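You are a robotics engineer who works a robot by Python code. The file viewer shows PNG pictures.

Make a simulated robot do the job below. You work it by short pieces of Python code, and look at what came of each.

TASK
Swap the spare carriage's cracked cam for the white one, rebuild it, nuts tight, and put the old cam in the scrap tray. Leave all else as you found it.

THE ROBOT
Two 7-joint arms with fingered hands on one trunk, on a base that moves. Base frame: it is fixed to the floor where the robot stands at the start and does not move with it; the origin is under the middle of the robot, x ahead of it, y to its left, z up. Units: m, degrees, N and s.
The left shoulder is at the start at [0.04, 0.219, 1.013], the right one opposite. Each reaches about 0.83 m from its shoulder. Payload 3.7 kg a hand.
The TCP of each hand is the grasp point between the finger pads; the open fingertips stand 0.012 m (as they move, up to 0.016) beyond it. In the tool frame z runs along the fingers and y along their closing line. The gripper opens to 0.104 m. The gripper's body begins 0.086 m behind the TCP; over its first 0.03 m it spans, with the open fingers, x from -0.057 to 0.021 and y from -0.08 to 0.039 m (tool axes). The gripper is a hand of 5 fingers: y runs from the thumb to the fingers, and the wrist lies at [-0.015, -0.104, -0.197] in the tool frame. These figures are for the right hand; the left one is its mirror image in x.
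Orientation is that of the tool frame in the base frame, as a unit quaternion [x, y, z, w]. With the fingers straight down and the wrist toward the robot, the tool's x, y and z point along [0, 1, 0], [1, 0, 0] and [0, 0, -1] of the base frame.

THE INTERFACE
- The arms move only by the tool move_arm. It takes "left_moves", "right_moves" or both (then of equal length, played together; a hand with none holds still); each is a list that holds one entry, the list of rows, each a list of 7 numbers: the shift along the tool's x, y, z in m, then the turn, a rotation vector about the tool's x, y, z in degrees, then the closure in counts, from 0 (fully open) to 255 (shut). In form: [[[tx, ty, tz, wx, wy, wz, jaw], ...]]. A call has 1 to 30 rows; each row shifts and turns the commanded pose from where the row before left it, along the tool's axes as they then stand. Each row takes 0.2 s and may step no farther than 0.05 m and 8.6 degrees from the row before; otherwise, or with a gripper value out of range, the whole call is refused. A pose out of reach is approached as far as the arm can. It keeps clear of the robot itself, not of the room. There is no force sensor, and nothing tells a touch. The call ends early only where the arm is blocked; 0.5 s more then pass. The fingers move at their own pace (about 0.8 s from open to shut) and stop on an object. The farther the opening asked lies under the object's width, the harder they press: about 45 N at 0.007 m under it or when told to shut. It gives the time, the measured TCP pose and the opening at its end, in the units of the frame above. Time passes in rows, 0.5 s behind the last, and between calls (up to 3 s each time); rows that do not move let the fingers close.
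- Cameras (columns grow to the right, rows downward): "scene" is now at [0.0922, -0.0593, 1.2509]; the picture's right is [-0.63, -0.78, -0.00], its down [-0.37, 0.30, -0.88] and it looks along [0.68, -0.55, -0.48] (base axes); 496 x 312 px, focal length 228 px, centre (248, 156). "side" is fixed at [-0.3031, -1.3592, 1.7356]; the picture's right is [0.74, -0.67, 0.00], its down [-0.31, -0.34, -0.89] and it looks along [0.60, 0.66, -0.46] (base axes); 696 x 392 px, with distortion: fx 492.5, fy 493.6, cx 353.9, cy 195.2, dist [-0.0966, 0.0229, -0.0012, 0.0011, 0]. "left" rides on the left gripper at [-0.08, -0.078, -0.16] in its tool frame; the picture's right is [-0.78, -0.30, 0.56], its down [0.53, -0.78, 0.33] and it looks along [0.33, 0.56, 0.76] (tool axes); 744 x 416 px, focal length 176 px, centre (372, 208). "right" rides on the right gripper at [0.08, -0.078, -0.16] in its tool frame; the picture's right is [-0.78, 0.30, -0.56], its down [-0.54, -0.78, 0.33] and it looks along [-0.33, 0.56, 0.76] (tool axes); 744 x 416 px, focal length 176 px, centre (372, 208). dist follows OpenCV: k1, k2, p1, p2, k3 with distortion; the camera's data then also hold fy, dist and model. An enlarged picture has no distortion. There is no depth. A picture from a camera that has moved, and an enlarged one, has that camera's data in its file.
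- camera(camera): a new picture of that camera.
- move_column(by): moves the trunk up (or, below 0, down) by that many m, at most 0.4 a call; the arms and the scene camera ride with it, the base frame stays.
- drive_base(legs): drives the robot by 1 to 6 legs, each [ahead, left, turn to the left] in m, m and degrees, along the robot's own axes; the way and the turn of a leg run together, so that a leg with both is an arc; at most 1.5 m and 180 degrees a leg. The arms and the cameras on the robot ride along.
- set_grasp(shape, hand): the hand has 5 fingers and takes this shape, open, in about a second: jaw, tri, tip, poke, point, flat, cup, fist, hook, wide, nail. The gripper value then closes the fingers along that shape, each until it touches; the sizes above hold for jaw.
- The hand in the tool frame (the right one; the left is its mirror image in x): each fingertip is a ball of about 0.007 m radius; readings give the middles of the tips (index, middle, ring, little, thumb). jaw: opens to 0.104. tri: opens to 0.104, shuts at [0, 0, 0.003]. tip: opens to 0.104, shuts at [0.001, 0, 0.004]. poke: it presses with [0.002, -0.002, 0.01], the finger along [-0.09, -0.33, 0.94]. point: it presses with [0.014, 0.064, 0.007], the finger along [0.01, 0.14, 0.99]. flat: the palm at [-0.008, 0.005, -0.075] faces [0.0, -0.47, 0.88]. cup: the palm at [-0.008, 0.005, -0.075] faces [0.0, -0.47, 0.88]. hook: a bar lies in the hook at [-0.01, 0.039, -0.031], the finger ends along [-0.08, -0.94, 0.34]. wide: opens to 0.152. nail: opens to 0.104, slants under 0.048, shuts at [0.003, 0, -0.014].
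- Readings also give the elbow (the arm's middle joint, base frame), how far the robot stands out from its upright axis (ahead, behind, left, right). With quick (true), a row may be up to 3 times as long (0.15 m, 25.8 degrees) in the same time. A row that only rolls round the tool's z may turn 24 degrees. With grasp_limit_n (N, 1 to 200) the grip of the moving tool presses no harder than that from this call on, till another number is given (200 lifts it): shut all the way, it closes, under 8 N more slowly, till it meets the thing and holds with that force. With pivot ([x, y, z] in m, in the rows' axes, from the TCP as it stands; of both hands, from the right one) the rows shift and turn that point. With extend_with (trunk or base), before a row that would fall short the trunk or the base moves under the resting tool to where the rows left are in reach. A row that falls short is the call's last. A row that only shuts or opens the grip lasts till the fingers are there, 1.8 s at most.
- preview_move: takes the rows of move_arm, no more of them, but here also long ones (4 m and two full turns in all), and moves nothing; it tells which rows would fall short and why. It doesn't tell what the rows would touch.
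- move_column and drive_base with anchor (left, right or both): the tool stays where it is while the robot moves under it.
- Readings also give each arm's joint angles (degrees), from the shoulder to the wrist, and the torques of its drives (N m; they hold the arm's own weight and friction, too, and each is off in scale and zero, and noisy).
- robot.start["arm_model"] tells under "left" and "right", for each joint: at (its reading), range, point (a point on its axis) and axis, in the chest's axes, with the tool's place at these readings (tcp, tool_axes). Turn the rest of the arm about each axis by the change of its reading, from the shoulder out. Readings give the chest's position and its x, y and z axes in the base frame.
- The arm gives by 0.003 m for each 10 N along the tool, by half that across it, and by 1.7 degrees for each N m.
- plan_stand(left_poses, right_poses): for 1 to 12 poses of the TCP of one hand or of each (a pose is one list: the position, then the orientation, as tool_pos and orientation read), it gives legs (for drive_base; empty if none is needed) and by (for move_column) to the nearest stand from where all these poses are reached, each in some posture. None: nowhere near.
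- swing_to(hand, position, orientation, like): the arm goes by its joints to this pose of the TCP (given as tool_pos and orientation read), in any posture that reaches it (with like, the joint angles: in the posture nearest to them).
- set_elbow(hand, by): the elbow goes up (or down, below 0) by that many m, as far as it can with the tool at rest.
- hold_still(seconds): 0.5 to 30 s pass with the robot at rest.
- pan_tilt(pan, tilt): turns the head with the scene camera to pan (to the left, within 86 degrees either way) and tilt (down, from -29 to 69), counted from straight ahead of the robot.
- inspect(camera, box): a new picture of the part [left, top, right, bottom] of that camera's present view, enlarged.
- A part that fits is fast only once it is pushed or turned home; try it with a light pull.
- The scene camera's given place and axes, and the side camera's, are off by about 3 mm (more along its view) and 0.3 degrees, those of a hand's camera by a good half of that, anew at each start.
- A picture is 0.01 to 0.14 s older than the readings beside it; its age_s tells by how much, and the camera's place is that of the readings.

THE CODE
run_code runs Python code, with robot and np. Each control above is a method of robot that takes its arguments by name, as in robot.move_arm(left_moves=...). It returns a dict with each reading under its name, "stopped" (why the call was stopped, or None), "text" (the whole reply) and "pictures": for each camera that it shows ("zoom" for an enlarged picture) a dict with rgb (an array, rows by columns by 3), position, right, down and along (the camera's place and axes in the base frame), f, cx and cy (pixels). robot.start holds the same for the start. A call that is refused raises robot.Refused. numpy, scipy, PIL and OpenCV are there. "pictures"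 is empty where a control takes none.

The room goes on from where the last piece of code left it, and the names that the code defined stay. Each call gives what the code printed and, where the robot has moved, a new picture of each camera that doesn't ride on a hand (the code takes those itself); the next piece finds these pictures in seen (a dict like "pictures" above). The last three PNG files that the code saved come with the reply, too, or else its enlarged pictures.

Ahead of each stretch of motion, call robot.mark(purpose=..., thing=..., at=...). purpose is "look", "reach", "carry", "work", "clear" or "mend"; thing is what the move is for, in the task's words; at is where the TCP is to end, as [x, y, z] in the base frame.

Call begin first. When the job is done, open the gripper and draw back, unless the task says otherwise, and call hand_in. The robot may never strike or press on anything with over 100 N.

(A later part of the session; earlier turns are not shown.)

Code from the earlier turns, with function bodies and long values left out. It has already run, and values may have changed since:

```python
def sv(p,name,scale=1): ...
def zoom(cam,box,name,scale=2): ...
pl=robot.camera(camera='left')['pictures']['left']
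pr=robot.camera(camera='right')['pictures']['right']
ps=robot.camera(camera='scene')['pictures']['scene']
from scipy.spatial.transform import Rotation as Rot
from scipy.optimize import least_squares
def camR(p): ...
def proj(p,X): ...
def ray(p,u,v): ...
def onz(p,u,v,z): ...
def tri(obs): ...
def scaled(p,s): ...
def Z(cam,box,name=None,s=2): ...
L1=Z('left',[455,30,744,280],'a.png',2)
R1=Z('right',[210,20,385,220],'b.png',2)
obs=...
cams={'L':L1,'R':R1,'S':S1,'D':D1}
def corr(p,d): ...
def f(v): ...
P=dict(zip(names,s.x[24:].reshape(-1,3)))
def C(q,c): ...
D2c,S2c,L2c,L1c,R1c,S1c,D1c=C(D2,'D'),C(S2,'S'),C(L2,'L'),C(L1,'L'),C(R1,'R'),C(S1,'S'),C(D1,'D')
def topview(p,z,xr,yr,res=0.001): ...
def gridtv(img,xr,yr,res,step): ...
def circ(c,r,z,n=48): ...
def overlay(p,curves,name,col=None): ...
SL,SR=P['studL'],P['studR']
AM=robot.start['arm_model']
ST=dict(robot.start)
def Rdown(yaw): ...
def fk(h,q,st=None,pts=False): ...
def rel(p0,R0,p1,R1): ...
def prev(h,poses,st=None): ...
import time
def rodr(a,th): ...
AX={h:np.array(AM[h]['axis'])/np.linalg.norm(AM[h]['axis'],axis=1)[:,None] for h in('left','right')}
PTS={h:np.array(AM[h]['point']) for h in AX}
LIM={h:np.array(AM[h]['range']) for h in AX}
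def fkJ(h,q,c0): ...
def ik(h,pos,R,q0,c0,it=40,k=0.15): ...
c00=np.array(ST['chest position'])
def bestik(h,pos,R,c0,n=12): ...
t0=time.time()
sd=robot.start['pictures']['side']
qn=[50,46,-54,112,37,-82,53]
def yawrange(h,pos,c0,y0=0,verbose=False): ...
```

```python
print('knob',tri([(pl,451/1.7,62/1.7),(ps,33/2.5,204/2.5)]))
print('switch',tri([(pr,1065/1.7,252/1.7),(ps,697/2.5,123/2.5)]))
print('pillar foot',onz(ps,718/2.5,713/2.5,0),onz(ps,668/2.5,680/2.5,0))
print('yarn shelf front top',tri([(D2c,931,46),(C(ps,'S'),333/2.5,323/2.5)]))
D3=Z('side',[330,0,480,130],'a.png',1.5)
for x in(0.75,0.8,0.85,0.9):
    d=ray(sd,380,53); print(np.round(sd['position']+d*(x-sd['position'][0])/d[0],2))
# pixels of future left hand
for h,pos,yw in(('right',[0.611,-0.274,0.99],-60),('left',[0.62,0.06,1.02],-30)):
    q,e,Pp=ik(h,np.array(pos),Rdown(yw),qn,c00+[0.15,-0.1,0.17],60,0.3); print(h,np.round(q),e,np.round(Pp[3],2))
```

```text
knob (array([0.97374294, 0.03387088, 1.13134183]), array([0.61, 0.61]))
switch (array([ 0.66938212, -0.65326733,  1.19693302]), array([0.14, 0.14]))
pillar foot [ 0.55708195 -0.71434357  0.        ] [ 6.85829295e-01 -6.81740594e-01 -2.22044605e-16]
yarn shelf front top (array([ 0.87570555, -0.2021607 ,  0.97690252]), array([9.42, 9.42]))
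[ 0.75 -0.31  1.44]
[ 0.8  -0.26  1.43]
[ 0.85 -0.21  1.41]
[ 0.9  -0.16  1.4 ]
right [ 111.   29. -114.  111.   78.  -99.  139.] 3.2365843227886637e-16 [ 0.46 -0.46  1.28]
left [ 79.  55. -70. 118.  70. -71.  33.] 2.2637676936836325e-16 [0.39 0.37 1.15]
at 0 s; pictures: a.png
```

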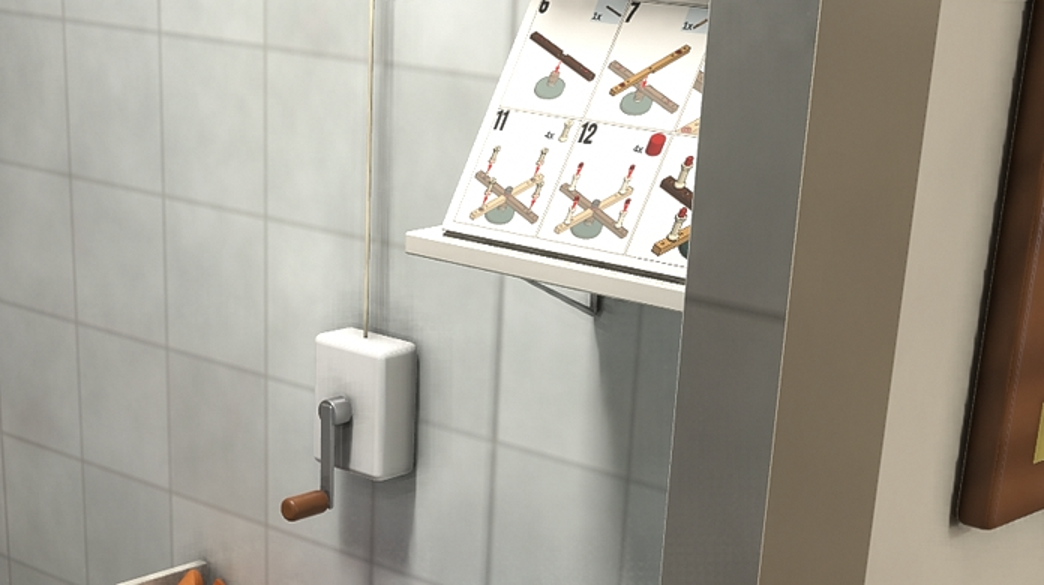

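```python
LOG=[]
def upd(r,show=True):
    global ST
    for k,v in r.items():
        if k not in('pictures','text'): ST[k]=v
    LOG.append({k:v for k,v in r.items() if k!='pictures'})
    if r.get('stopped'): print('STOPPED',r['stopped'])
    return r
robot.mark(purpose='reach',thing='spare carriage',at=[0.53,-0.47,1.15])
r=upd(robot.move_column(by=0.16))
r=upd(robot.drive_base(legs=[[0.15,-0.11,0]]))
r=upd(robot.pan_tilt(pan=-4,tilt=54))
print(r['text'])
```

```text
t: 6.1
left_tool_pos: [0.7376, -0.0797, 1.1622]
left_orientation: [0.706, 0.709, -0.001, -0.001]
left_finger_gap: 0.1036
left_shape: jaw
left_fingertips: [[-0.006, 0.0577, 0.0026], [0.0114, 0.0587, 0.004], [0.0284, 0.0601, 0.0001], [0.0429, 0.0572, -0.0193], [0.0002, -0.0592, 0.0019]]
left_joint angles: [87.3, 4.2, -44.6, 73.5, 37.1, -108.2, 43.2]
left_joint torques: [17.28, -0.85, 5.38, 2.03, -0.59, 0.54, 0.06]
left_elbow: [0.5058, 0.1223, 1.1695]
right_tool_pos: [0.5294, -0.4672, 1.1503]
right_orientation: [0.706, 0.708, 0.0, -0.001]
right_finger_gap: 0.1036
right_shape: jaw
right_fingertips: [[0.0058, 0.0578, 0.0031], [-0.0104, 0.0594, 0.0039], [-0.0276, 0.0584, 0.0003], [-0.0422, 0.0569, -0.0191], [0.0004, -0.0586, 0.0025]]
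right_joint angles: [17.5, 110.7, 7.9, 122.0, 100.6, -69.2, 35.1]
right_joint torques: [4.62, 9.6, 5.55, -3.09, -0.41, 0.65, 0.04]
right_elbow: [0.1745, -0.6208, 1.2873]
trunk travel left (down, up): [-0.409, 0.063]
robot x, y, heading: [0.1479, -0.111, 0.2]
stands out: [0.666, 0.338, 0.301, 0.594]
chest position: [0.1509, -0.1107, 1.1713]
chest axes: [[1.0, 0.0038, -0.0018], [-0.0038, 1.0, 0.0018], [0.0018, -0.0018, 1.0]]
head pan, tilt: [-4.1, 53.9]
at 6 s; pictures: scene, side
```

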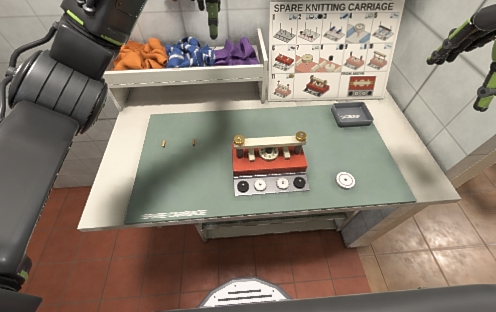

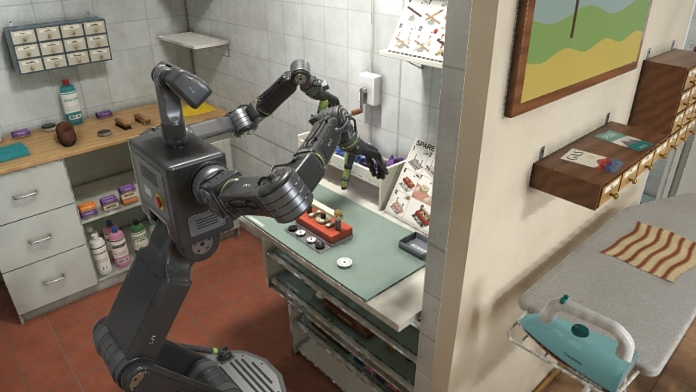

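```python
S3=Z('scene',[226,128,318,200],'a.png',3)
D4=Z('side',[285,195,365,275],'b.png',2)
pr=robot.camera(camera='right')['pictures']['right']; pl=robot.camera(camera='left')['pictures']['left']
print(proj(pr,[SL,SR,P['plFL'],P['plFR']]),proj(pl,[SL,SR,P['plFL'],P['plFR']]))
def zoomat(cam,pts,name=None,s=2,pad=8,minw=0):
    p0=robot.camera(camera=cam)['pictures'][cam]; uv=proj(p0,np.array(pts)); H,W=p0['rgb'].shape[:2]
    lo=uv.min(0)-pad;hi=uv.max(0)+pad;c=(lo+hi)/2;w=max(hi[0]-lo[0],(hi[1]-lo[1])*W/H,minw,W/6);h_=w*H/W
    c=np.clip(c,[w/2,h_/2],[W-w/2,H-h_/2])
    return Z(cam,[c[0]-w/2,c[1]-h_/2,c[0]+w/2,c[1]+h_/2],name,s)
R3=zoomat('right',[SL,SR,P['plFL'],P['plFR'],P['cBL'],P['cBR']],'c.png')
```

```text
[[141.40205849 115.85341522]
 [242.59986104 174.42390312]
 [ 97.00494837 183.00245108]
 [220.73013111 237.71502145]] [[496.98099057 330.0042752 ]
 [622.01473904 291.33257909]
 [525.47800525 386.2299333 ]
 [677.43008002 356.56405731]]
at 6 s; pictures: a.png, b.png, c.png
```

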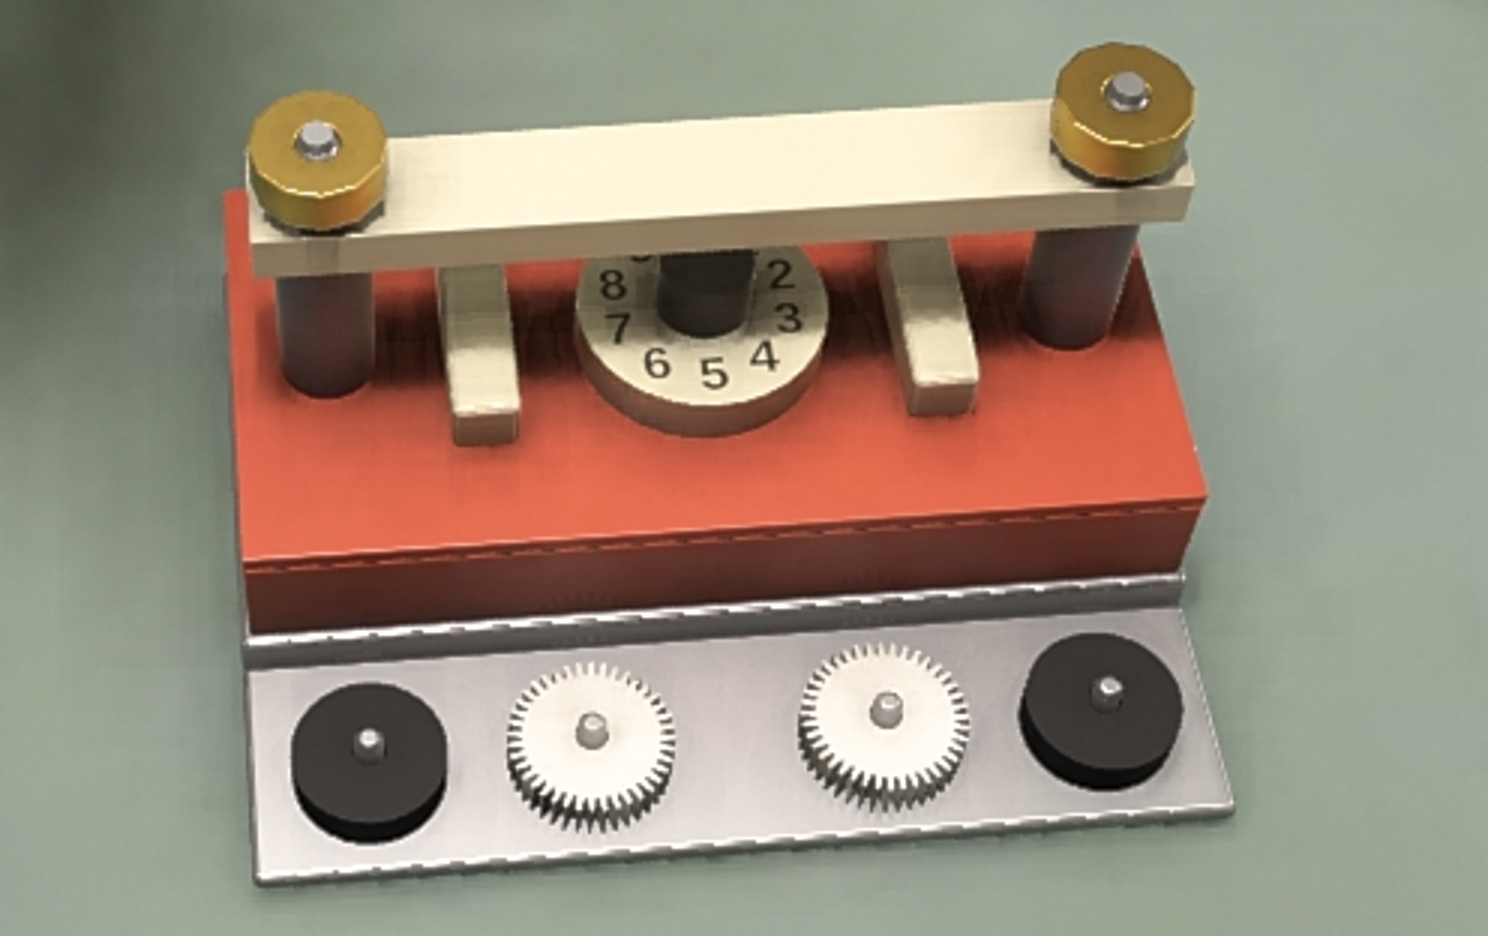

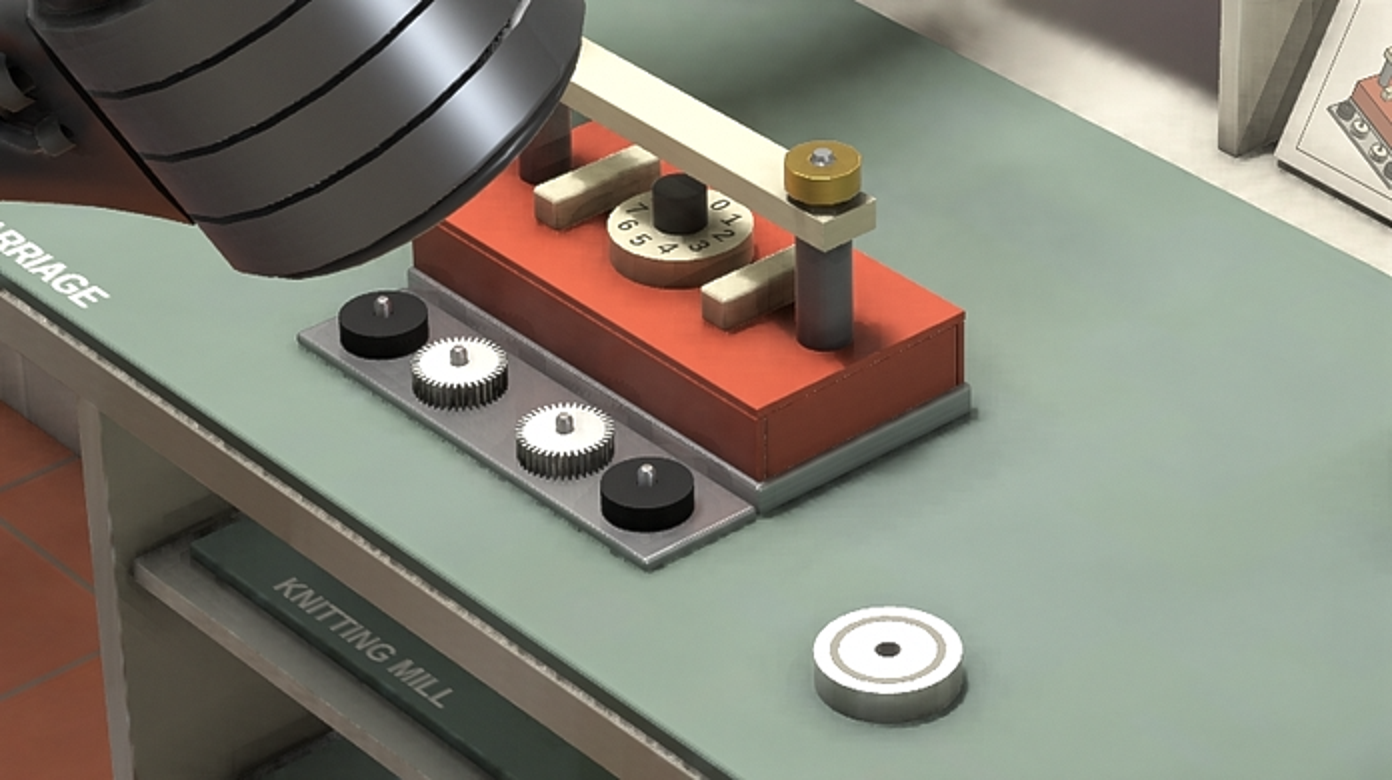

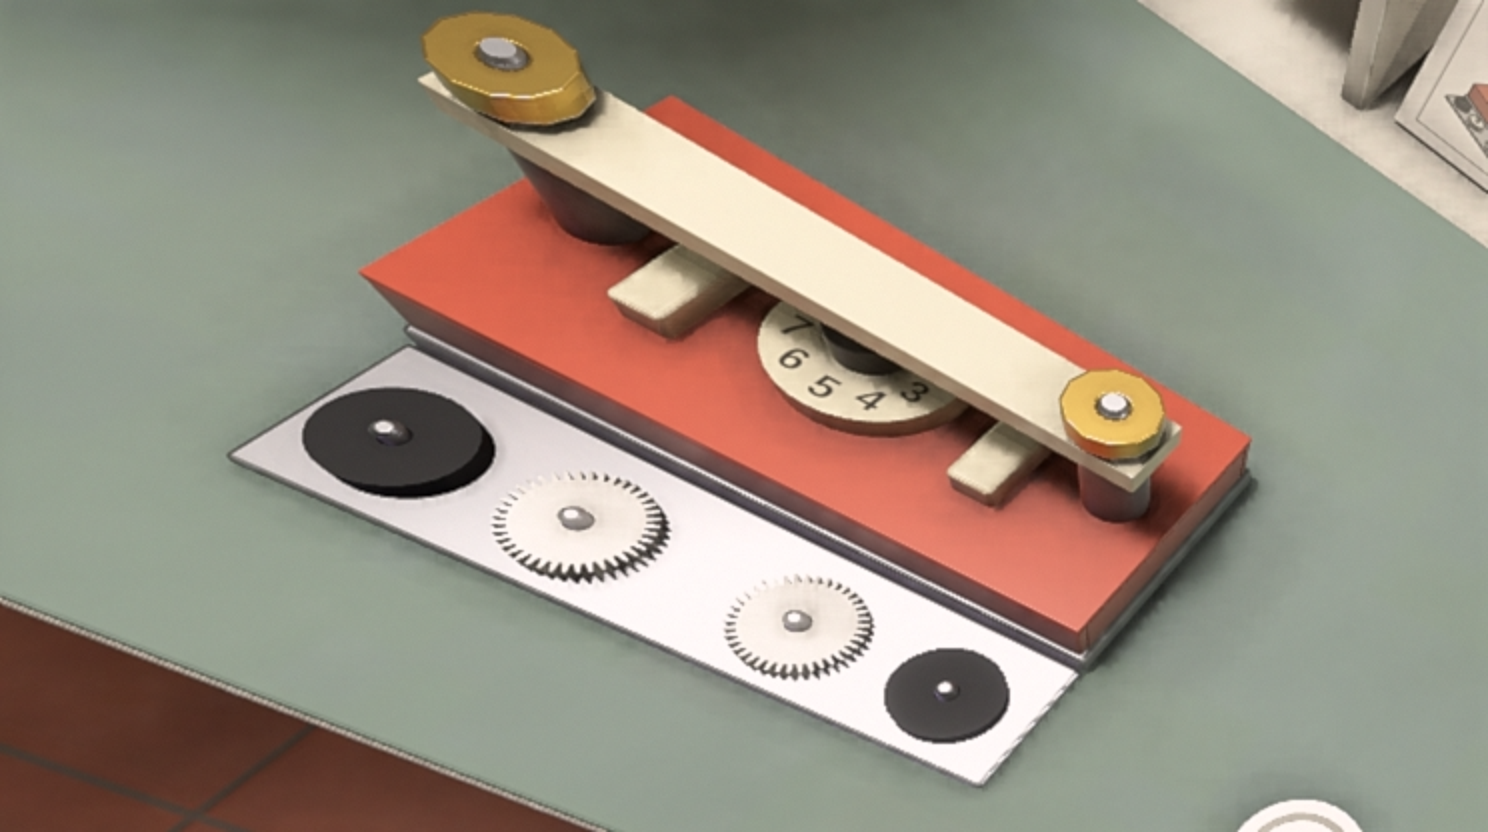

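```python
VIEWS=[]  # (cam, meta, {pt:(u,v)})
def meta(p): return {k:v for k,v in p.items() if k!='rgb'}
for c,nm in zip('LRSD',['left','right','scene','side']):
    VIEWS.append((nm,meta(cams[c]),{k:o[c] for k,o in obs.items() if c in o and k not in('rest1',)}))
VIEWS.append(('scene',meta(S3),{'studL':(316,134),'studR':(1128,86),'cFL':(243,559),'cFR':(1207,494),'cBL':(224,193),'pin1':(369,739),'pin2':(592,722),'pin3':(888,701),'pin4':(1109,685),'plFL':(257,881),'plFR':(1234,807)}))
VIEWS.append(('side',meta(D4),{'studR':(823,153),'cFR':(758,409),'cBR':(964,313),'pin1':(382,300),'pin2':(459,348),'pin3':(564,417),'pin4':(646,468),'cam':(888,649),'cap':(680,186),'plFL':(298,336),'plFR':(648,563)}))
VIEWS.append(('right',meta(R3),{'studL':(497,48),'studR':(1114,403),'cFL':(360,272),'cFR':(1082,632),'cBL':(671,96),'cBR':(1250,438),'pin1':(383,427),'pin2':(570,515),'pin3':(795,619),'pin4':(944,687),'plFL':(229,457),'plFR':(980,785)}))
CN=['left','right','scene','side']
MOUNT={c:np.zeros(6) for c in CN}
def corrm(p,d):
    q=dict(p); Rc=camR(p); Rn=(Rc.T@Rot.from_rotvec(d[3:]).as_matrix()).T
    q['position']=p['position']+d[:3]@Rc; q['right'],q['down'],q['along']=Rn; return q
SM={'left':(.0011,.11),'right':(.0011,.11),'scene':(.002,.18),'side':(.002,.18)}
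SV={'left':(.0003,.08),'right':(.0003,.08),'scene':(.0003,.04),'side':(1e-5,.002)}
def BA(show=True,extra=None):
    global PV
    nm=sorted({k for v in VIEWS for k in v[2]}); X0=np.array([P[k] for k in nm]); nv=len(VIEWS)
    def f(v):
        r=[];X=dict(zip(nm,v[24+6*nv:].reshape(-1,3)))
        for j,(c,m,o) in enumerate(VIEWS):
            i=CN.index(c);dv=v[24+6*j:30+6*j];q=corrm(m,v[6*i:6*i+6]+dv)
            r+=list(((proj(q,np.array([X[k] for k in o]))-np.array(list(o.values())))/1.2).ravel())
        n=len(r)
        for j,(c,m,o) in enumerate(VIEWS):
            dv=v[24+6*j:30+6*j]; r+=list(dv[:3]/SV[c][0])+list(dv[3:]/np.radians(SV[c][1]))
        for i,c in enumerate(CN): r+=list(v[6*i:6*i+3]/SM[c][0]/np.array([1,1,1.5]))+list(v[6*i+3:6*i+6]/np.radians(SM[c][1]))
        if extra: r+=list(extra(X))
        f.n=n
        return np.array(r)
    s=least_squares(f,np.r_[np.concatenate([MOUNT[c] for c in CN]),np.zeros(6*nv),X0.ravel()],loss='soft_l1',f_scale=1.5,x_scale=1e-3,max_nfev=30)
    for i,c in enumerate(CN): MOUNT[c]=s.x[6*i:6*i+6]
    PV=s.x[24:24+6*nv].reshape(-1,6)
    for k,x in zip(nm,s.x[24+6*nv:].reshape(-1,3)): P[k]=x
    if show:
        for c in CN: print(c,np.round(MOUNT[c][:3]*1000,1),np.round(np.degrees(MOUNT[c][3:]),2))
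        for j in range(nv): print(' view',VIEWS[j][0],np.round(PV[j,:3]*1000,1),np.round(np.degrees(PV[j,3:]),2))
        for k in nm: print(k,np.round(P[k],4))
        print('res',np.abs(s.fun[:f.n]).max(),s.fun[:f.n].std())
BA()
def M(p,c): return corrm(p,MOUNT[c])
```

```text
left [-0.2 -0.2 -0.9] [-0.01 -0.04  0.02]
right [0.1 0.2 1.1] [-0.05  0.01  0.14]
scene [ 0.2  0.1 -1.9] [0.09 0.06 0.06]
side [ 0.8 -0.4  0.4] [-0.01  0.08 -0.17]
 view left [-0. -0. -0.] [-0.   -0.02  0.01]
 view right [ 0.1  0.2 -0. ] [-0.05  0.01  0.02]
 view scene [ 0.   0.  -0.1] [-0.  0.  0.]
 view side [-0. -0.  0.] [ 0. -0.  0.]
 view scene [-0.  -0.   0.1] [ 0.01 -0.    0.  ]
 view side [ 0.  0. -0.] [-0.  0. -0.]
 view right [-0.1 -0.2  0.1] [ 0.02 -0.01  0.04]
cBL [ 0.6566 -0.0981  0.8722]
cBR [ 0.6584 -0.2937  0.8724]
cFL [ 0.5619 -0.0993  0.8724]
cFR [ 0.5637 -0.2949  0.872 ]
cam [ 0.5323 -0.3972  0.843 ]
cap [ 0.6097 -0.1969  0.9006]
pin1 [ 0.5313 -0.1224  0.8515]
pin2 [ 0.5319 -0.1672  0.8511]
pin3 [ 0.5325 -0.2274  0.851 ]
pin4 [ 0.5328 -0.2723  0.8517]
plFL [ 0.51   -0.0987  0.8345]
plFR [ 0.5127 -0.297   0.8342]
studL [ 0.6091 -0.1185  0.9455]
studR [ 0.6109 -0.2745  0.9452]
res 3.188609376572913 0.7283112532107417
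at 6 s; pictures: none, as the robot has not moved
```

```python
SL,SR=P['studL'].copy(),P['studR'].copy(); SC=(SL+SR)/2; YAW=0.6
def c0(): return np.array(ST['chest position'])
for y0,y1 in((-60,120),(-30,150),(-45,135)):
    r=prev('right',[([*SR[:2],1.0],Rdown(y0))]+[([*SR[:2],0.943],Rdown(a)) for a in np.arange(y0,y1+1,22.5)]+[([*SR[:2],0.943],Rdown(a)) for a in np.arange(y1,y0-1,-22.5)])
    print(y0,r['text'][:400])
r=prev('left',[([0.62,0.0,1.05],Rdown(0)),([*SL[:2],1.0],Rdown(-130))]+[([*SL[:2],0.943],Rdown(a)) for a in np.arange(-130,51,22.5)]+[([*SC[:2],0.95],Rdown(0)),([*SC[:2],0.86],Rdown(0)),([0.696,0.065,0.85],Rdown(0))])
print(r['text'][:400])
for yw in(-60,-45,-30,0,60,120,135):
    print(yw)
    seen_=[]
    for q,Pp in bestik('right',np.array([*SR[:2],0.95]),Rdown(yw),c0(),14):
        if q[1]<90 and q[5]<0 and not any(np.abs(q-s_).max()<8 for s_ in seen_): seen_.append(q);print('  ',np.round(q),np.round(Pp[3],2))
```

```text
-60 right hand would fall short: row 1, 2, 3, 18, 19 (row 1: joint 1, 2 at its end (1 is at the shoulder); short by 0.022 m and 5.0 degrees; another posture of the arm reaches the last pose; with extend_with the robot looks for a place from which the rows are in reach)
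right fingertips at the last pose, as now bent (base frame): [[0.644, -0.32, 0.941], [0.63, -0.33, 0.94], [0.615, -0.338, 0.944], [0.6
-30 right hand would fall short: row 9, 10, 11, 12 (row 9: joint 1, 2 at its end (1 is at the shoulder); short by 0.001 m and 7.0 degrees; another posture of the arm reaches the last pose; with extend_with the robot looks for a place from which the rows are in reach)
right fingertips at the last pose, as now bent (base frame): [[0.663, -0.297, 0.941], [0.655, -0.312, 0.94], [0.647, -0.327, 0.944], [0.
-45 right hand would fall short: row 1, 2, 3, 10, 11, 12, 19 (row 1: joint 1, 2 at its end (1 is at the shoulder); short by 0.005 m and 1.0 degrees; another posture of the arm reaches the last pose; with extend_with the robot looks for a place from which the rows are in reach)
right fingertips at the last pose, as now bent (base frame): [[0.655, -0.31, 0.941], [0.644, -0.323, 0.94], [0.632, -0.335, 0.
every row is in reach
left fingertips at the last pose, as now bent (base frame): [[0.753, 0.06, 0.849], [0.754, 0.077, 0.848], [0.755, 0.094, 0.852], [0.752, 0.109, 0.871], [0.636, 0.066, 0.85]]
-60
   [ 104.   28. -112.  110.   73. -100.  140.] [ 0.47 -0.46  1.24]
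-45
   [ 102.   34. -108.  116.   64.  -98.  128.] [ 0.46 -0.49  1.22]
-30
   [  96.   40. -102.  121.   55.  -94.  112.] [ 0.44 -0.52  1.2 ]
0
   [ 78.  51. -81. 125.  48. -83.  74.] [ 0.4  -0.56  1.13]
   [ 51.  42. -48. 125.  38. -98.  58.] [ 0.39 -0.53  1.03]
   [  36.   26.  -27.  125.   24. -109.   38.] [ 0.37 -0.46  0.95]
60
   [ 58.  53. -54. 110.  83. -69. -12.] [ 0.37 -0.57  1.08]
120
   [ 77.  41. -73.  82. 116. -90. -80.] [ 0.44 -0.52  1.12]
135
   [ 81.  37. -80.  76. 119. -96. -94.] [ 0.45 -0.5   1.14]
at 6 s; pictures: scene, side
```

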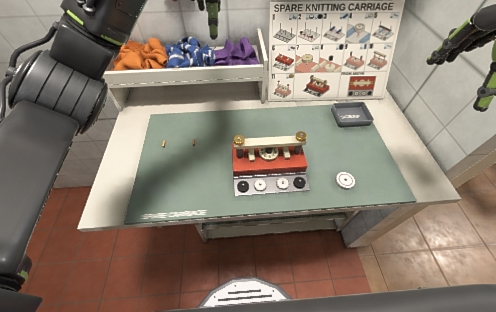

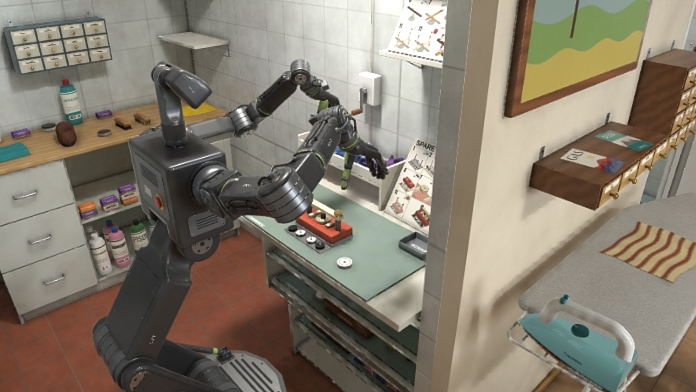

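```python
q0=np.array(ST['right_joint angles']); q1,e,Pp=ik('right',np.array([*SR[:2],1.01]),Rdown(-30),[85,42,-88,121,50,-98,100],c0(),10,0.0); print(np.round(q1),e)
for s_ in np.linspace(0,1,9):
    p_,R_,J,Pp=fkJ('right',q0+(q1-q0)*s_,c0()); print(np.round(p_,3),'elbow',np.round(Pp[3],2),'wrist',np.round(Pp[5],2),'z',np.round(R_[:,2],2))
```

```text
[  90.   41.  -83.  121.   58. -107.  103.] 2.251145427166011e-16
[ 0.528 -0.467  1.153] elbow [ 0.17 -0.62  1.29] wrist [ 0.42 -0.48  1.35] z [ 0. -0. -1.]
[ 0.528 -0.482  1.116] elbow [ 0.18 -0.64  1.24] wrist [ 0.43 -0.51  1.32] z [-0.04  0.14 -0.99]
[ 0.534 -0.475  1.078] elbow [ 0.2  -0.64  1.19] wrist [ 0.45 -0.51  1.28] z [-0.08  0.25 -0.96]
[ 0.545 -0.451  1.045] elbow [ 0.23 -0.64  1.16] wrist [ 0.47 -0.5   1.25] z [-0.12  0.33 -0.94]
[ 0.559 -0.415  1.02 ] elbow [ 0.27 -0.63  1.13] wrist [ 0.49 -0.46  1.23] z [-0.16  0.36 -0.92]
[ 0.573 -0.374  1.004] elbow [ 0.32 -0.61  1.12] wrist [ 0.51 -0.41  1.22] z [-0.19  0.33 -0.92]
[ 0.585 -0.334  0.997] elbow [ 0.37 -0.59  1.13] wrist [ 0.52 -0.35  1.21] z [-0.18  0.26 -0.95]
[ 0.598 -0.3    0.999] elbow [ 0.41 -0.56  1.15] wrist [ 0.52 -0.29  1.21] z [-0.12  0.15 -0.98]
[ 0.611 -0.275  1.01 ] elbow [ 0.44 -0.52  1.18] wrist [ 0.51 -0.24  1.21] z [ 0. -0. -1.]
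at 6 s; pictures: none, as the robot has not moved
```

```python
CMD={h:[np.array(ST[h+'_tool_pos']),Rot.from_quat(ST[h+'_orientation']),0] for h in('left','right')}
def yawof(R):
    y=R.apply([0,1,0]); return np.degrees(np.arctan2(y[1],y[0]))
def stat(h):
    p_=np.array(ST[h+'_tool_pos']);R=Rot.from_quat(ST[h+'_orientation'])
    print(h,'t',ST['t'],'pos',np.round(p_,4),'yaw %.1f'%yawof(R),'err mm',np.round((p_-CMD[h][0])*1000,1),'rot',np.round((R*CMD[h][1].inv()).as_rotvec(degrees=True),2),'gap',ST[h+'_finger_gap'],'q',np.round(ST[h+'_joint angles']).astype(int).tolist())
    print('   tips',(np.array(ST[h+'_fingertips'])*1000).round(1).tolist(),'tq',ST[h+'_joint torques'])
def swing(h,pos,R,like=None):
    kw=dict(hand=h,position=[float(x) for x in pos],orientation=[float(x) for x in R.as_quat()])
    if like is not None: kw['like']=[float(x) for x in like]
    r=upd(robot.swing_to(**kw)); CMD[h][0]=np.array(pos,float);CMD[h][1]=R; stat(h); return r
def shape(h,s):
    r=upd(robot.set_grasp(shape=s,hand=h)); CMD[h][2]=0; return r
robot.mark(purpose='reach',thing='right nut',at=[float(SR[0]),float(SR[1]),0.943])
shape('right','tri'); stat('right')
swing('right',[*SR[:2],1.01],Rdown(-30),q1)
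r=prev('right',[([*SR[:2],0.943],Rdown(a)) for a in np.arange(-30,151,22.5)]+[([*SR[:2],0.943],Rdown(a)) for a in np.arange(150,-31,-22.5)]); print(r['text'][:300])
sv(robot.camera(camera='right')['pictures']['right'],'a.png',1.7)
```

```text
right t 7.0 pos [ 0.5296 -0.4674  1.1499] yaw 0.2 err mm [ 0.2 -0.2 -0.4] rot [0. 0. 0.] gap 0.1021 q [17, 111, 8, 122, 100, -69, 35]
   tips [[9.0, 58.4, 3.1], [-9.0, 59.3, 3.9], [-24.8, -8.2, -51.2], [-37.5, -9.6, -55.3], [0.4, -58.6, 2.5]] tq [4.75, 9.77, 5.43, -3.03, -0.4, 0.61, 0.03]
right t 11.0 pos [ 0.6109 -0.275   1.0109] yaw -30.0 err mm [ 0.  -0.5  0.9] rot [-0.07  0.36  0.  ] gap 0.1021 q [98, 41, -91, 121, 62, -102, 106]
   tips [[9.0, 58.4, 3.1], [-9.0, 59.3, 3.9], [-24.8, -7.0, -55.2], [-35.5, -7.5, -62.1], [-0.4, -60.5, 2.1]] tq [13.44, -0.27, 5.82, -0.83, -0.68, -0.25, 0.0]
every row is in reach
right fingertips at the last pose, as now bent (base frame): [[0.666, -0.295, 0.939], [0.658, -0.311, 0.938], [0.592, -0.292, 0.997], [0.586, -0.301, 1.004], [0.559, -0.244, 0.94]]
at 11 s; pictures: scene, side, a.png
```

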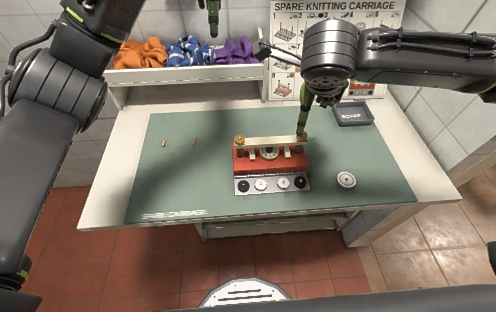

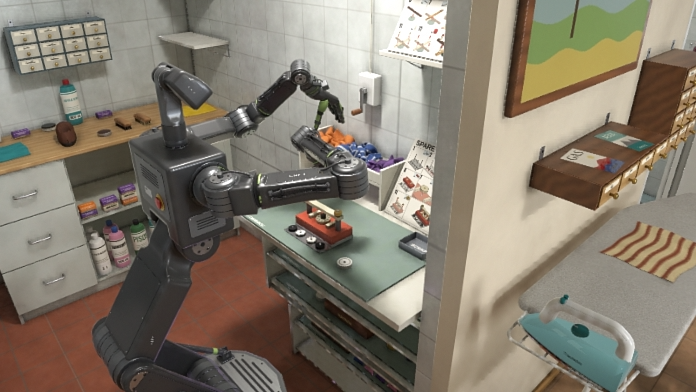

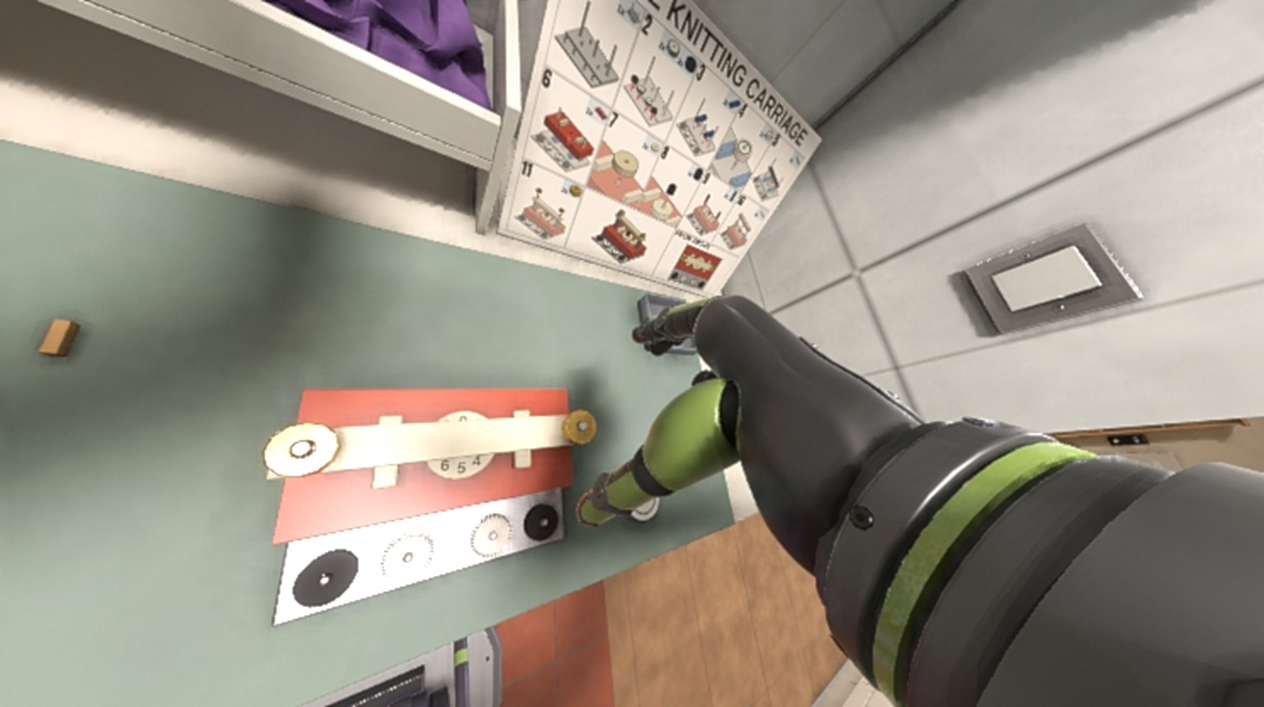

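```python
def cl(gap): return float(np.clip(255*(1-gap/0.104),0,255))
def seg(a,b,v=0.035,w=8.0,n=None,ease=True):
    # a,b: [pos,R,jaw]; returns list of poses
    d=np.linalg.norm(b[0]-a[0]); rv=(a[1].inv()*b[1]).as_rotvec(degrees=True); an=np.linalg.norm(rv)
    if n is None: n=int(max(1,np.ceil(max(d/v,an/w)-1e-6)))
    out=[]
    for i in range(1,n+1):
        s_=i/n
        out.append([a[0]+(b[0]-a[0])*s_,a[1]*Rot.from_rotvec(rv*s_,degrees=True),a[2]+(b[2]-a[2])*s_])
    return out
def W(pos=None,yaw=None,j=None,**kw): return dict(pos=pos,yaw=yaw,j=j,**kw)
def path(h,wps):
    cur=list(CMD[h]);out=[]
    for w in wps:
        b=[np.array(w['pos'],float) if w['pos'] is not None else cur[0].copy(), (w['yaw'] if isinstance(w['yaw'],Rot) else Rdown(w['yaw'])) if w['yaw'] is not None else cur[1], w['j'] if w['j'] is not None else cur[2]]
        if 'd' in w: b[0]=b[0]+np.array(w['d'])
        out+=seg(cur,b,v=w.get('v',0.035),w=w.get('w',8.0),n=w.get('n'));cur=b
    return out
def rows_of(h,poses):
    cur=CMD[h];rows=[]
    for p_ in poses:
        r_=[float(x) for x in rel(cur[0],cur[1],p_[0],p_[1])]
        r_=[0.0 if abs(x)<1e-9 else x for x in r_]
        rows.append(r_+[int(round(p_[2]))]);cur=p_
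    return rows
def run(poses,quiet=False,**kw):
    # poses: {hand:[...]}
    n=max(len(v) for v in poses.values())
    for h in poses: poses[h]=poses[h]+[poses[h][-1]]*(n-len(poses[h]))
    for i in range(0,n,30):
        args={h+'_moves':[rows_of(h,poses[h][i:i+30])] for h in poses}
        r=upd(robot.move_arm(**args,**kw))
        for h in poses: CMD[h]=list(poses[h][i:i+30][-1])
        if r.get('stopped') or 'short' in r['text']:
            print(r['text']); 
            for h in poses: stat(h)
            raise RuntimeError('stopped')
    if not quiet:
        for h in poses: stat(h)
    return r
def go(h,*wps,**kw): return run({h:path(h,wps)},**kw)
def mark(p,t,at): robot.mark(purpose=p,thing=t,at=[float(x) for x in at])
r=go('right',W([*SR[:2],0.968],j=cl(0.046),n=4)); print(r['text'])
def tool(h): return np.array(ST[h+'_tool_pos']),Rot.from_quat(ST[h+'_orientation'])
def tips(h):
    p_,R=tool(h); return p_+R.apply(np.array(ST[h+'_fingertips']))
def look(cam,pt,name=None,half=0.04,s=2):
    pts=np.array(pt)+half*np.array([[1,0,0],[-1,0,0],[0,1,0],[0,-1,0],[0,0,1],[0,0,-1.]])
    q=zoomat(cam,pts,None,s if cam!='scene' else s*1.5,pad=0); q['raw']=meta(q); q2=M(q,cam)
    if name: sv(q2,name)
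    return q2
def ball(p,c,r=0.007):
    d=c-p['position'];d/=np.linalg.norm(d);a=np.cross(d,[0,0,1.]);a/=np.linalg.norm(a);b=np.cross(d,a);t=np.linspace(0,2*np.pi,33)
    return c+r*(np.cos(t)[:,None]*a+np.sin(t)[:,None]*b)
H=look('right',[*SR[:2],0.95]); Sx=look('scene',[*SR[:2],0.95]); Dx=look('side',[*SR[:2],0.95])
for q,n in((H,'a.png'),(Sx,'b.png'),(Dx,'c.png')):
    overlay(q,[SR[None],circ(SR,0.0133,0.9428)]+[ball(q,t) for t in tips('right')[[0,1,4]]],n)
```

```text
right t 12.3 pos [ 0.6089 -0.2757  0.9673] yaw -30.0 err mm [-2.  -1.2 -0.7] rot [-0.02  0.26  0.  ] gap 0.0531 q [93, 41, -94, 121, 56, -100, 108]
   tips [[8.5, 31.9, 4.1], [-9.0, 33.7, 3.2], [-24.8, -7.0, -55.2], [-36.3, -7.8, -60.9], [0.4, -33.3, 2.8]] tq [13.57, -0.43, 6.03, -0.06, -0.68, -0.38, 0.08]
t: 12.3
left_tool_pos: [0.7378, -0.0796, 1.1622]
left_orientation: [0.706, 0.709, -0.001, -0.001]
left_finger_gap: 0.1036
left_shape: jaw
left_fingertips: [[-0.006, 0.0577, 0.0026], [0.0114, 0.0587, 0.004], [0.0284, 0.0601, 0.0001], [0.0429, 0.0572, -0.0193], [0.0002, -0.0592, 0.0019]]
left_joint angles: [87.7, 4.0, -44.5, 73.3, 37.2, -108.5, 43.2]
left_joint torques: [17.29, -1.19, 4.65, 1.32, -0.68, 0.61, 0.08]
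left_elbow: [0.5065, 0.122, 1.17]
right_tool_pos: [0.6089, -0.2757, 0.9673]
right_orientation: [0.866, 0.5, -0.002, -0.001]
right_finger_gap: 0.0531
right_shape: tri
right_fingertips: [[0.0085, 0.0319, 0.0041], [-0.009, 0.0337, 0.0032], [-0.0248, -0.007, -0.0552], [-0.0363, -0.0078, -0.0609], [0.0004, -0.0333, 0.0028]]
right_joint angles: [92.9, 41.0, -93.7, 121.4, 56.0, -100.1, 108.1]
right_joint torques: [13.57, -0.43, 6.03, -0.06, -0.68, -0.38, 0.08]
right_elbow: [0.4425, -0.5191, 1.1786]
right joints allow a turn about the tool's z of: [100.0, -260.0]
trunk travel left (down, up): [-0.409, 0.063]
robot x, y, heading: [0.148, -0.111, 0.2]
stands out: [0.666, 0.339, 0.3, 0.477]
chest position: [0.151, -0.1106, 1.1682]
chest axes: [[1.0, 0.0038, -0.003], [-0.0038, 1.0, 0.001], [0.003, -0.001, 1.0]]
head pan, tilt: [-4.1, 53.9]
at 12 s; pictures: scene, side, a.png, b.png, c.png
```

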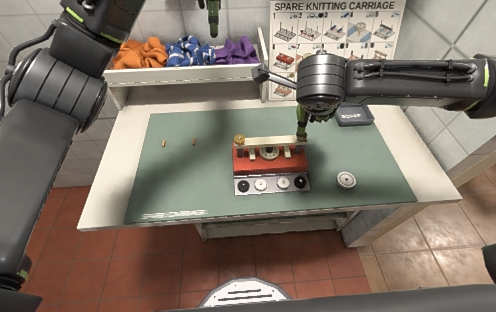

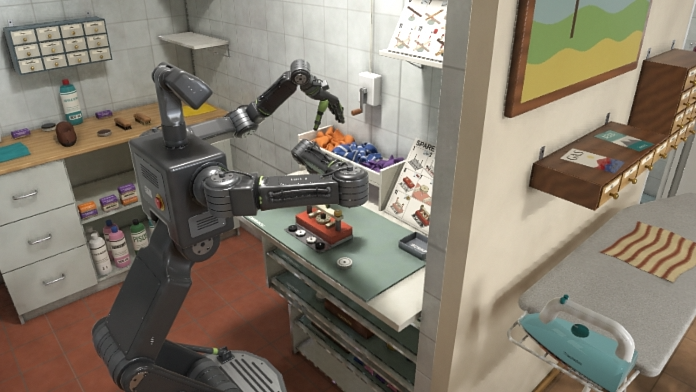

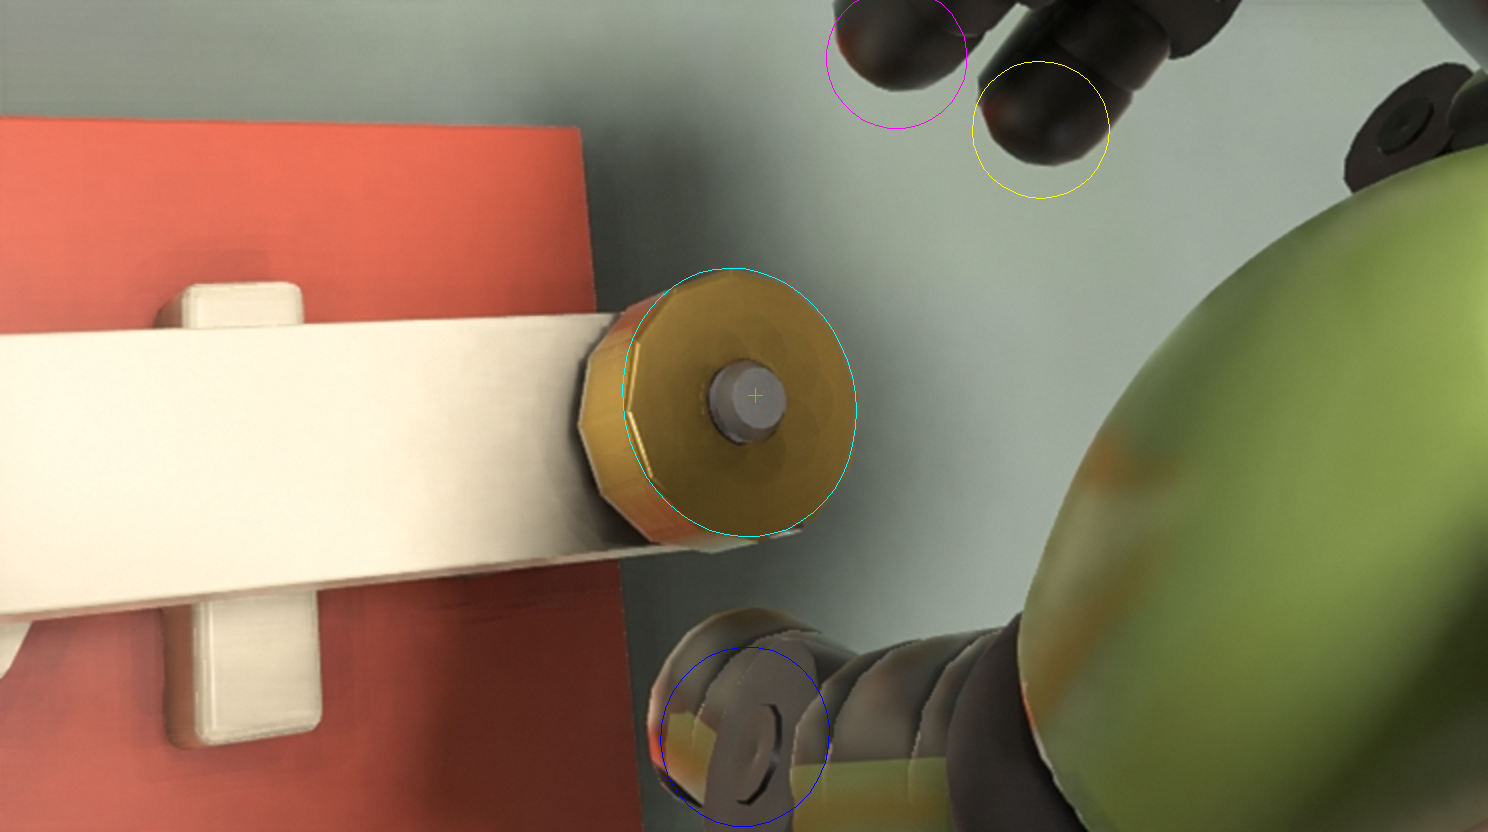

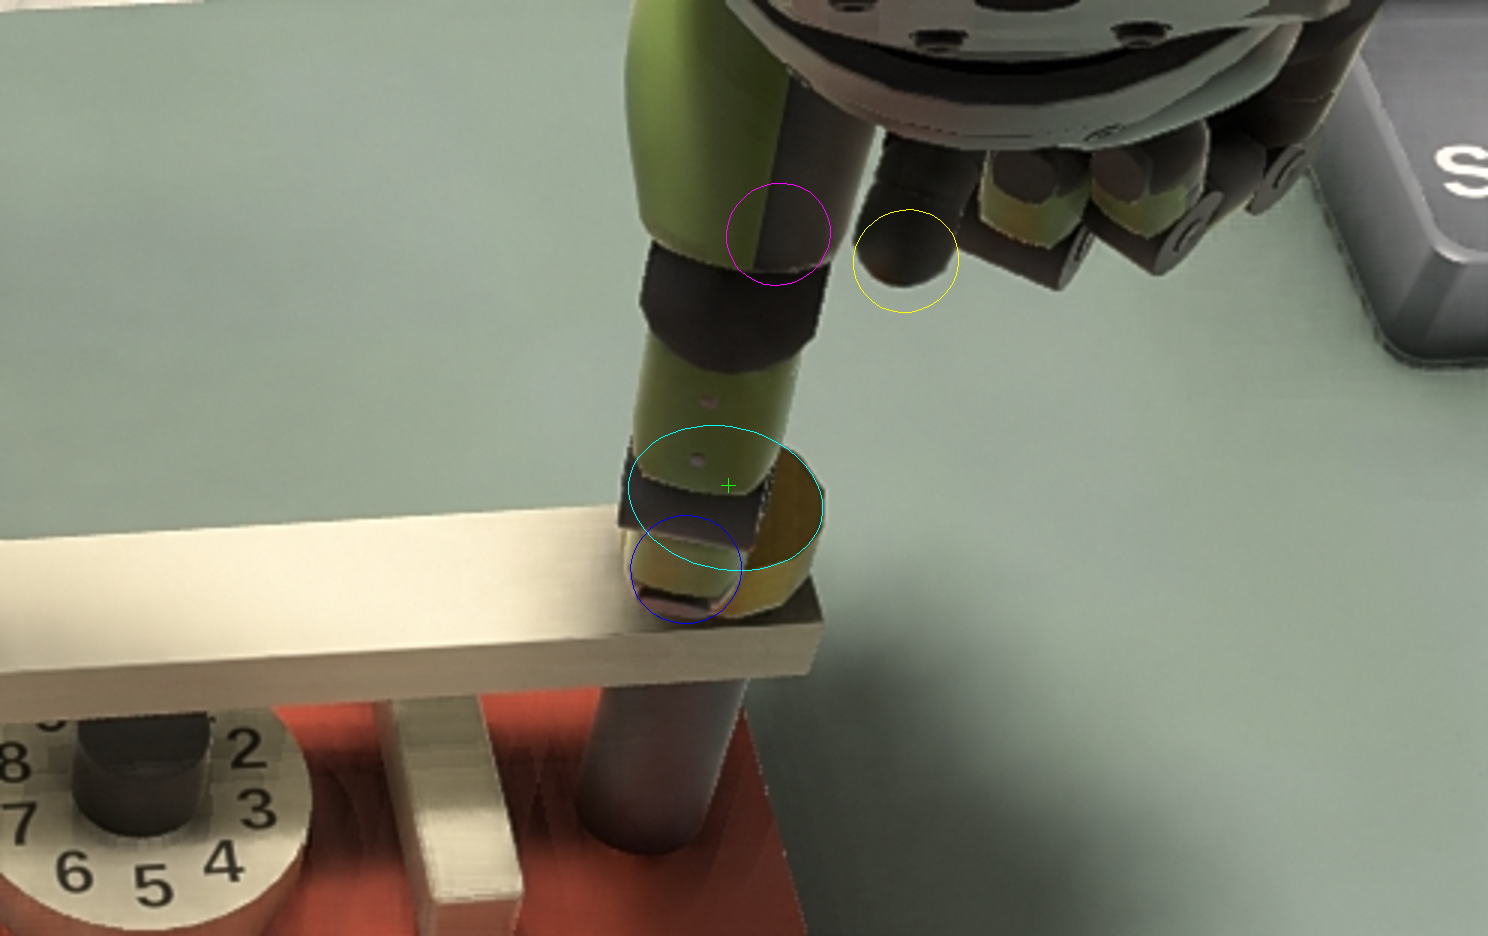

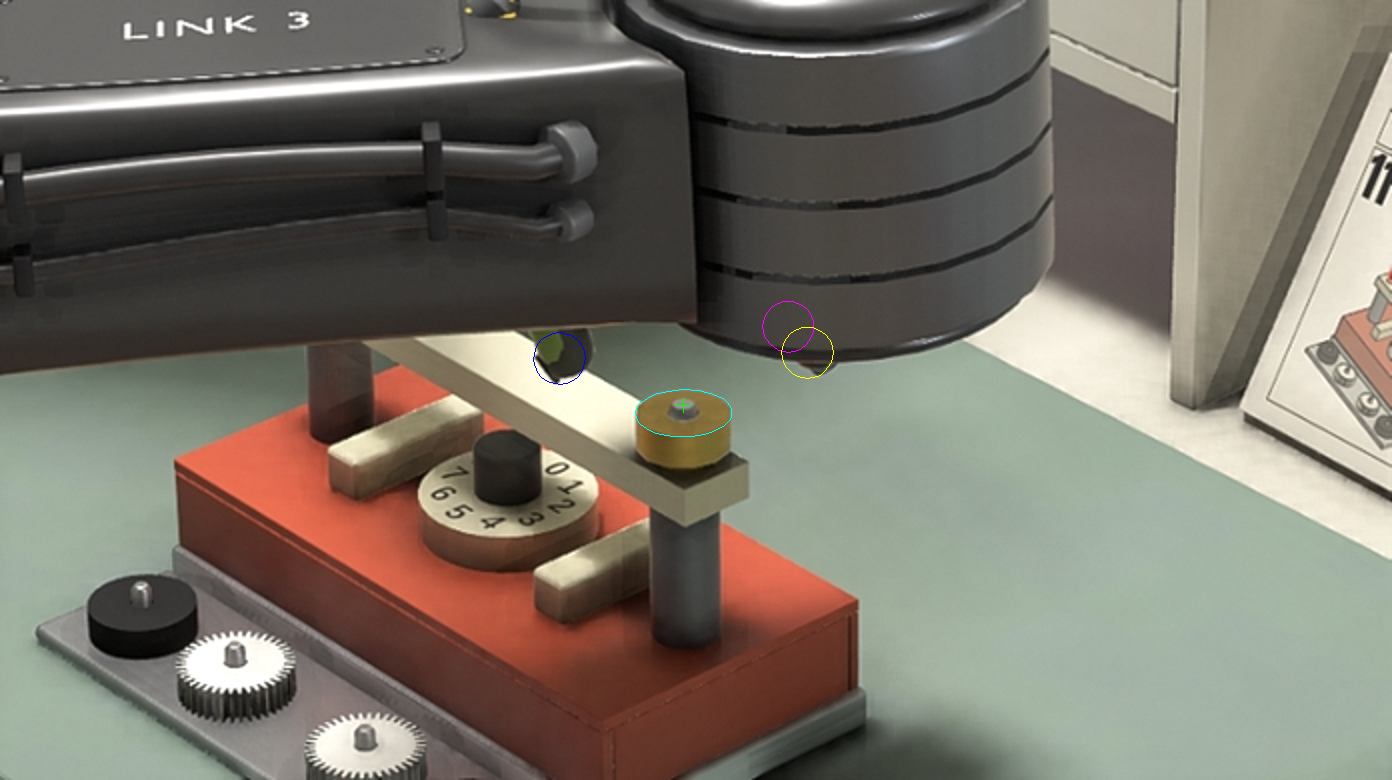

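```python
MT={}
for h,q in(('left',L1),('right',R1)):
    p_=np.array(robot.start[h+'_tool_pos']);R=Rot.from_quat(robot.start[h+'_orientation'])
    MT[h]=(R.inv().apply(q['position']-p_), R.inv().as_matrix()@camR(q).T); print(h,MT[h])
def tcp_from(h,p):
    Rm=Rot.from_matrix(camR(p).T@MT[h][1].T); return p['position']-Rm.apply(MT[h][0]),Rm
def now(h):
    r=robot.camera(camera=h); p_,R=tcp_from(h,r['pictures'][h]); return p_,R
print(tcp_from('right',H['raw'])[0], now('right')[0], (now('right')[1]*CMD['right'][1].inv()).as_rotvec(degrees=True))
r=robot.camera(camera='right'); print(r.keys(), r['text'])
r=prev('right',[tool('right')]); print(r['text']); print(np.round(tips('right'),4))
H2=look('right',[*SR[:2],0.95]); overlay(H2,[SR[None],circ(SR,0.0133,0.9428)]+[ball(H2,t) for t in tips('right')[[0,1,4]]],'a.png')
```

```text
left (array([-0.0795465 , -0.075     , -0.16042567]), array([[-0.77707285,  0.53416434,  0.33304279],
       [-0.2972    , -0.7777    ,  0.554     ],
       [ 0.554904  ,  0.3315124 ,  0.76304518]]))
right (array([ 0.08135512, -0.0769    , -0.1607705 ]), array([[-0.77492462, -0.53593845, -0.33515425],
       [ 0.297     , -0.7768    ,  0.5555    ],
       [-0.55799438,  0.33098524,  0.76105494]]))
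[ 0.61035883 -0.27453574  0.96797347] [ 0.61035883 -0.27453574  0.96797347] [ 0.10117365  0.14264687 -0.03180364]
dict_keys(['stopped', 'text', 'taken', 'pictures']) taken
every row is in reach
right fingertips at the last pose, as now bent (base frame): [[0.642, -0.282, 0.964], [0.635, -0.299, 0.964], [0.592, -0.293, 1.023], [0.586, -0.302, 1.029], [0.582, -0.258, 0.965]]
[[ 0.6408 -0.2843  0.9631]
 [ 0.6336 -0.3003  0.964 ]
 [ 0.5907 -0.2937  1.0226]
 [ 0.5843 -0.3032  1.0283]
 [ 0.5802 -0.2587  0.9646]]
at 12 s; pictures: scene, side, a.png
```

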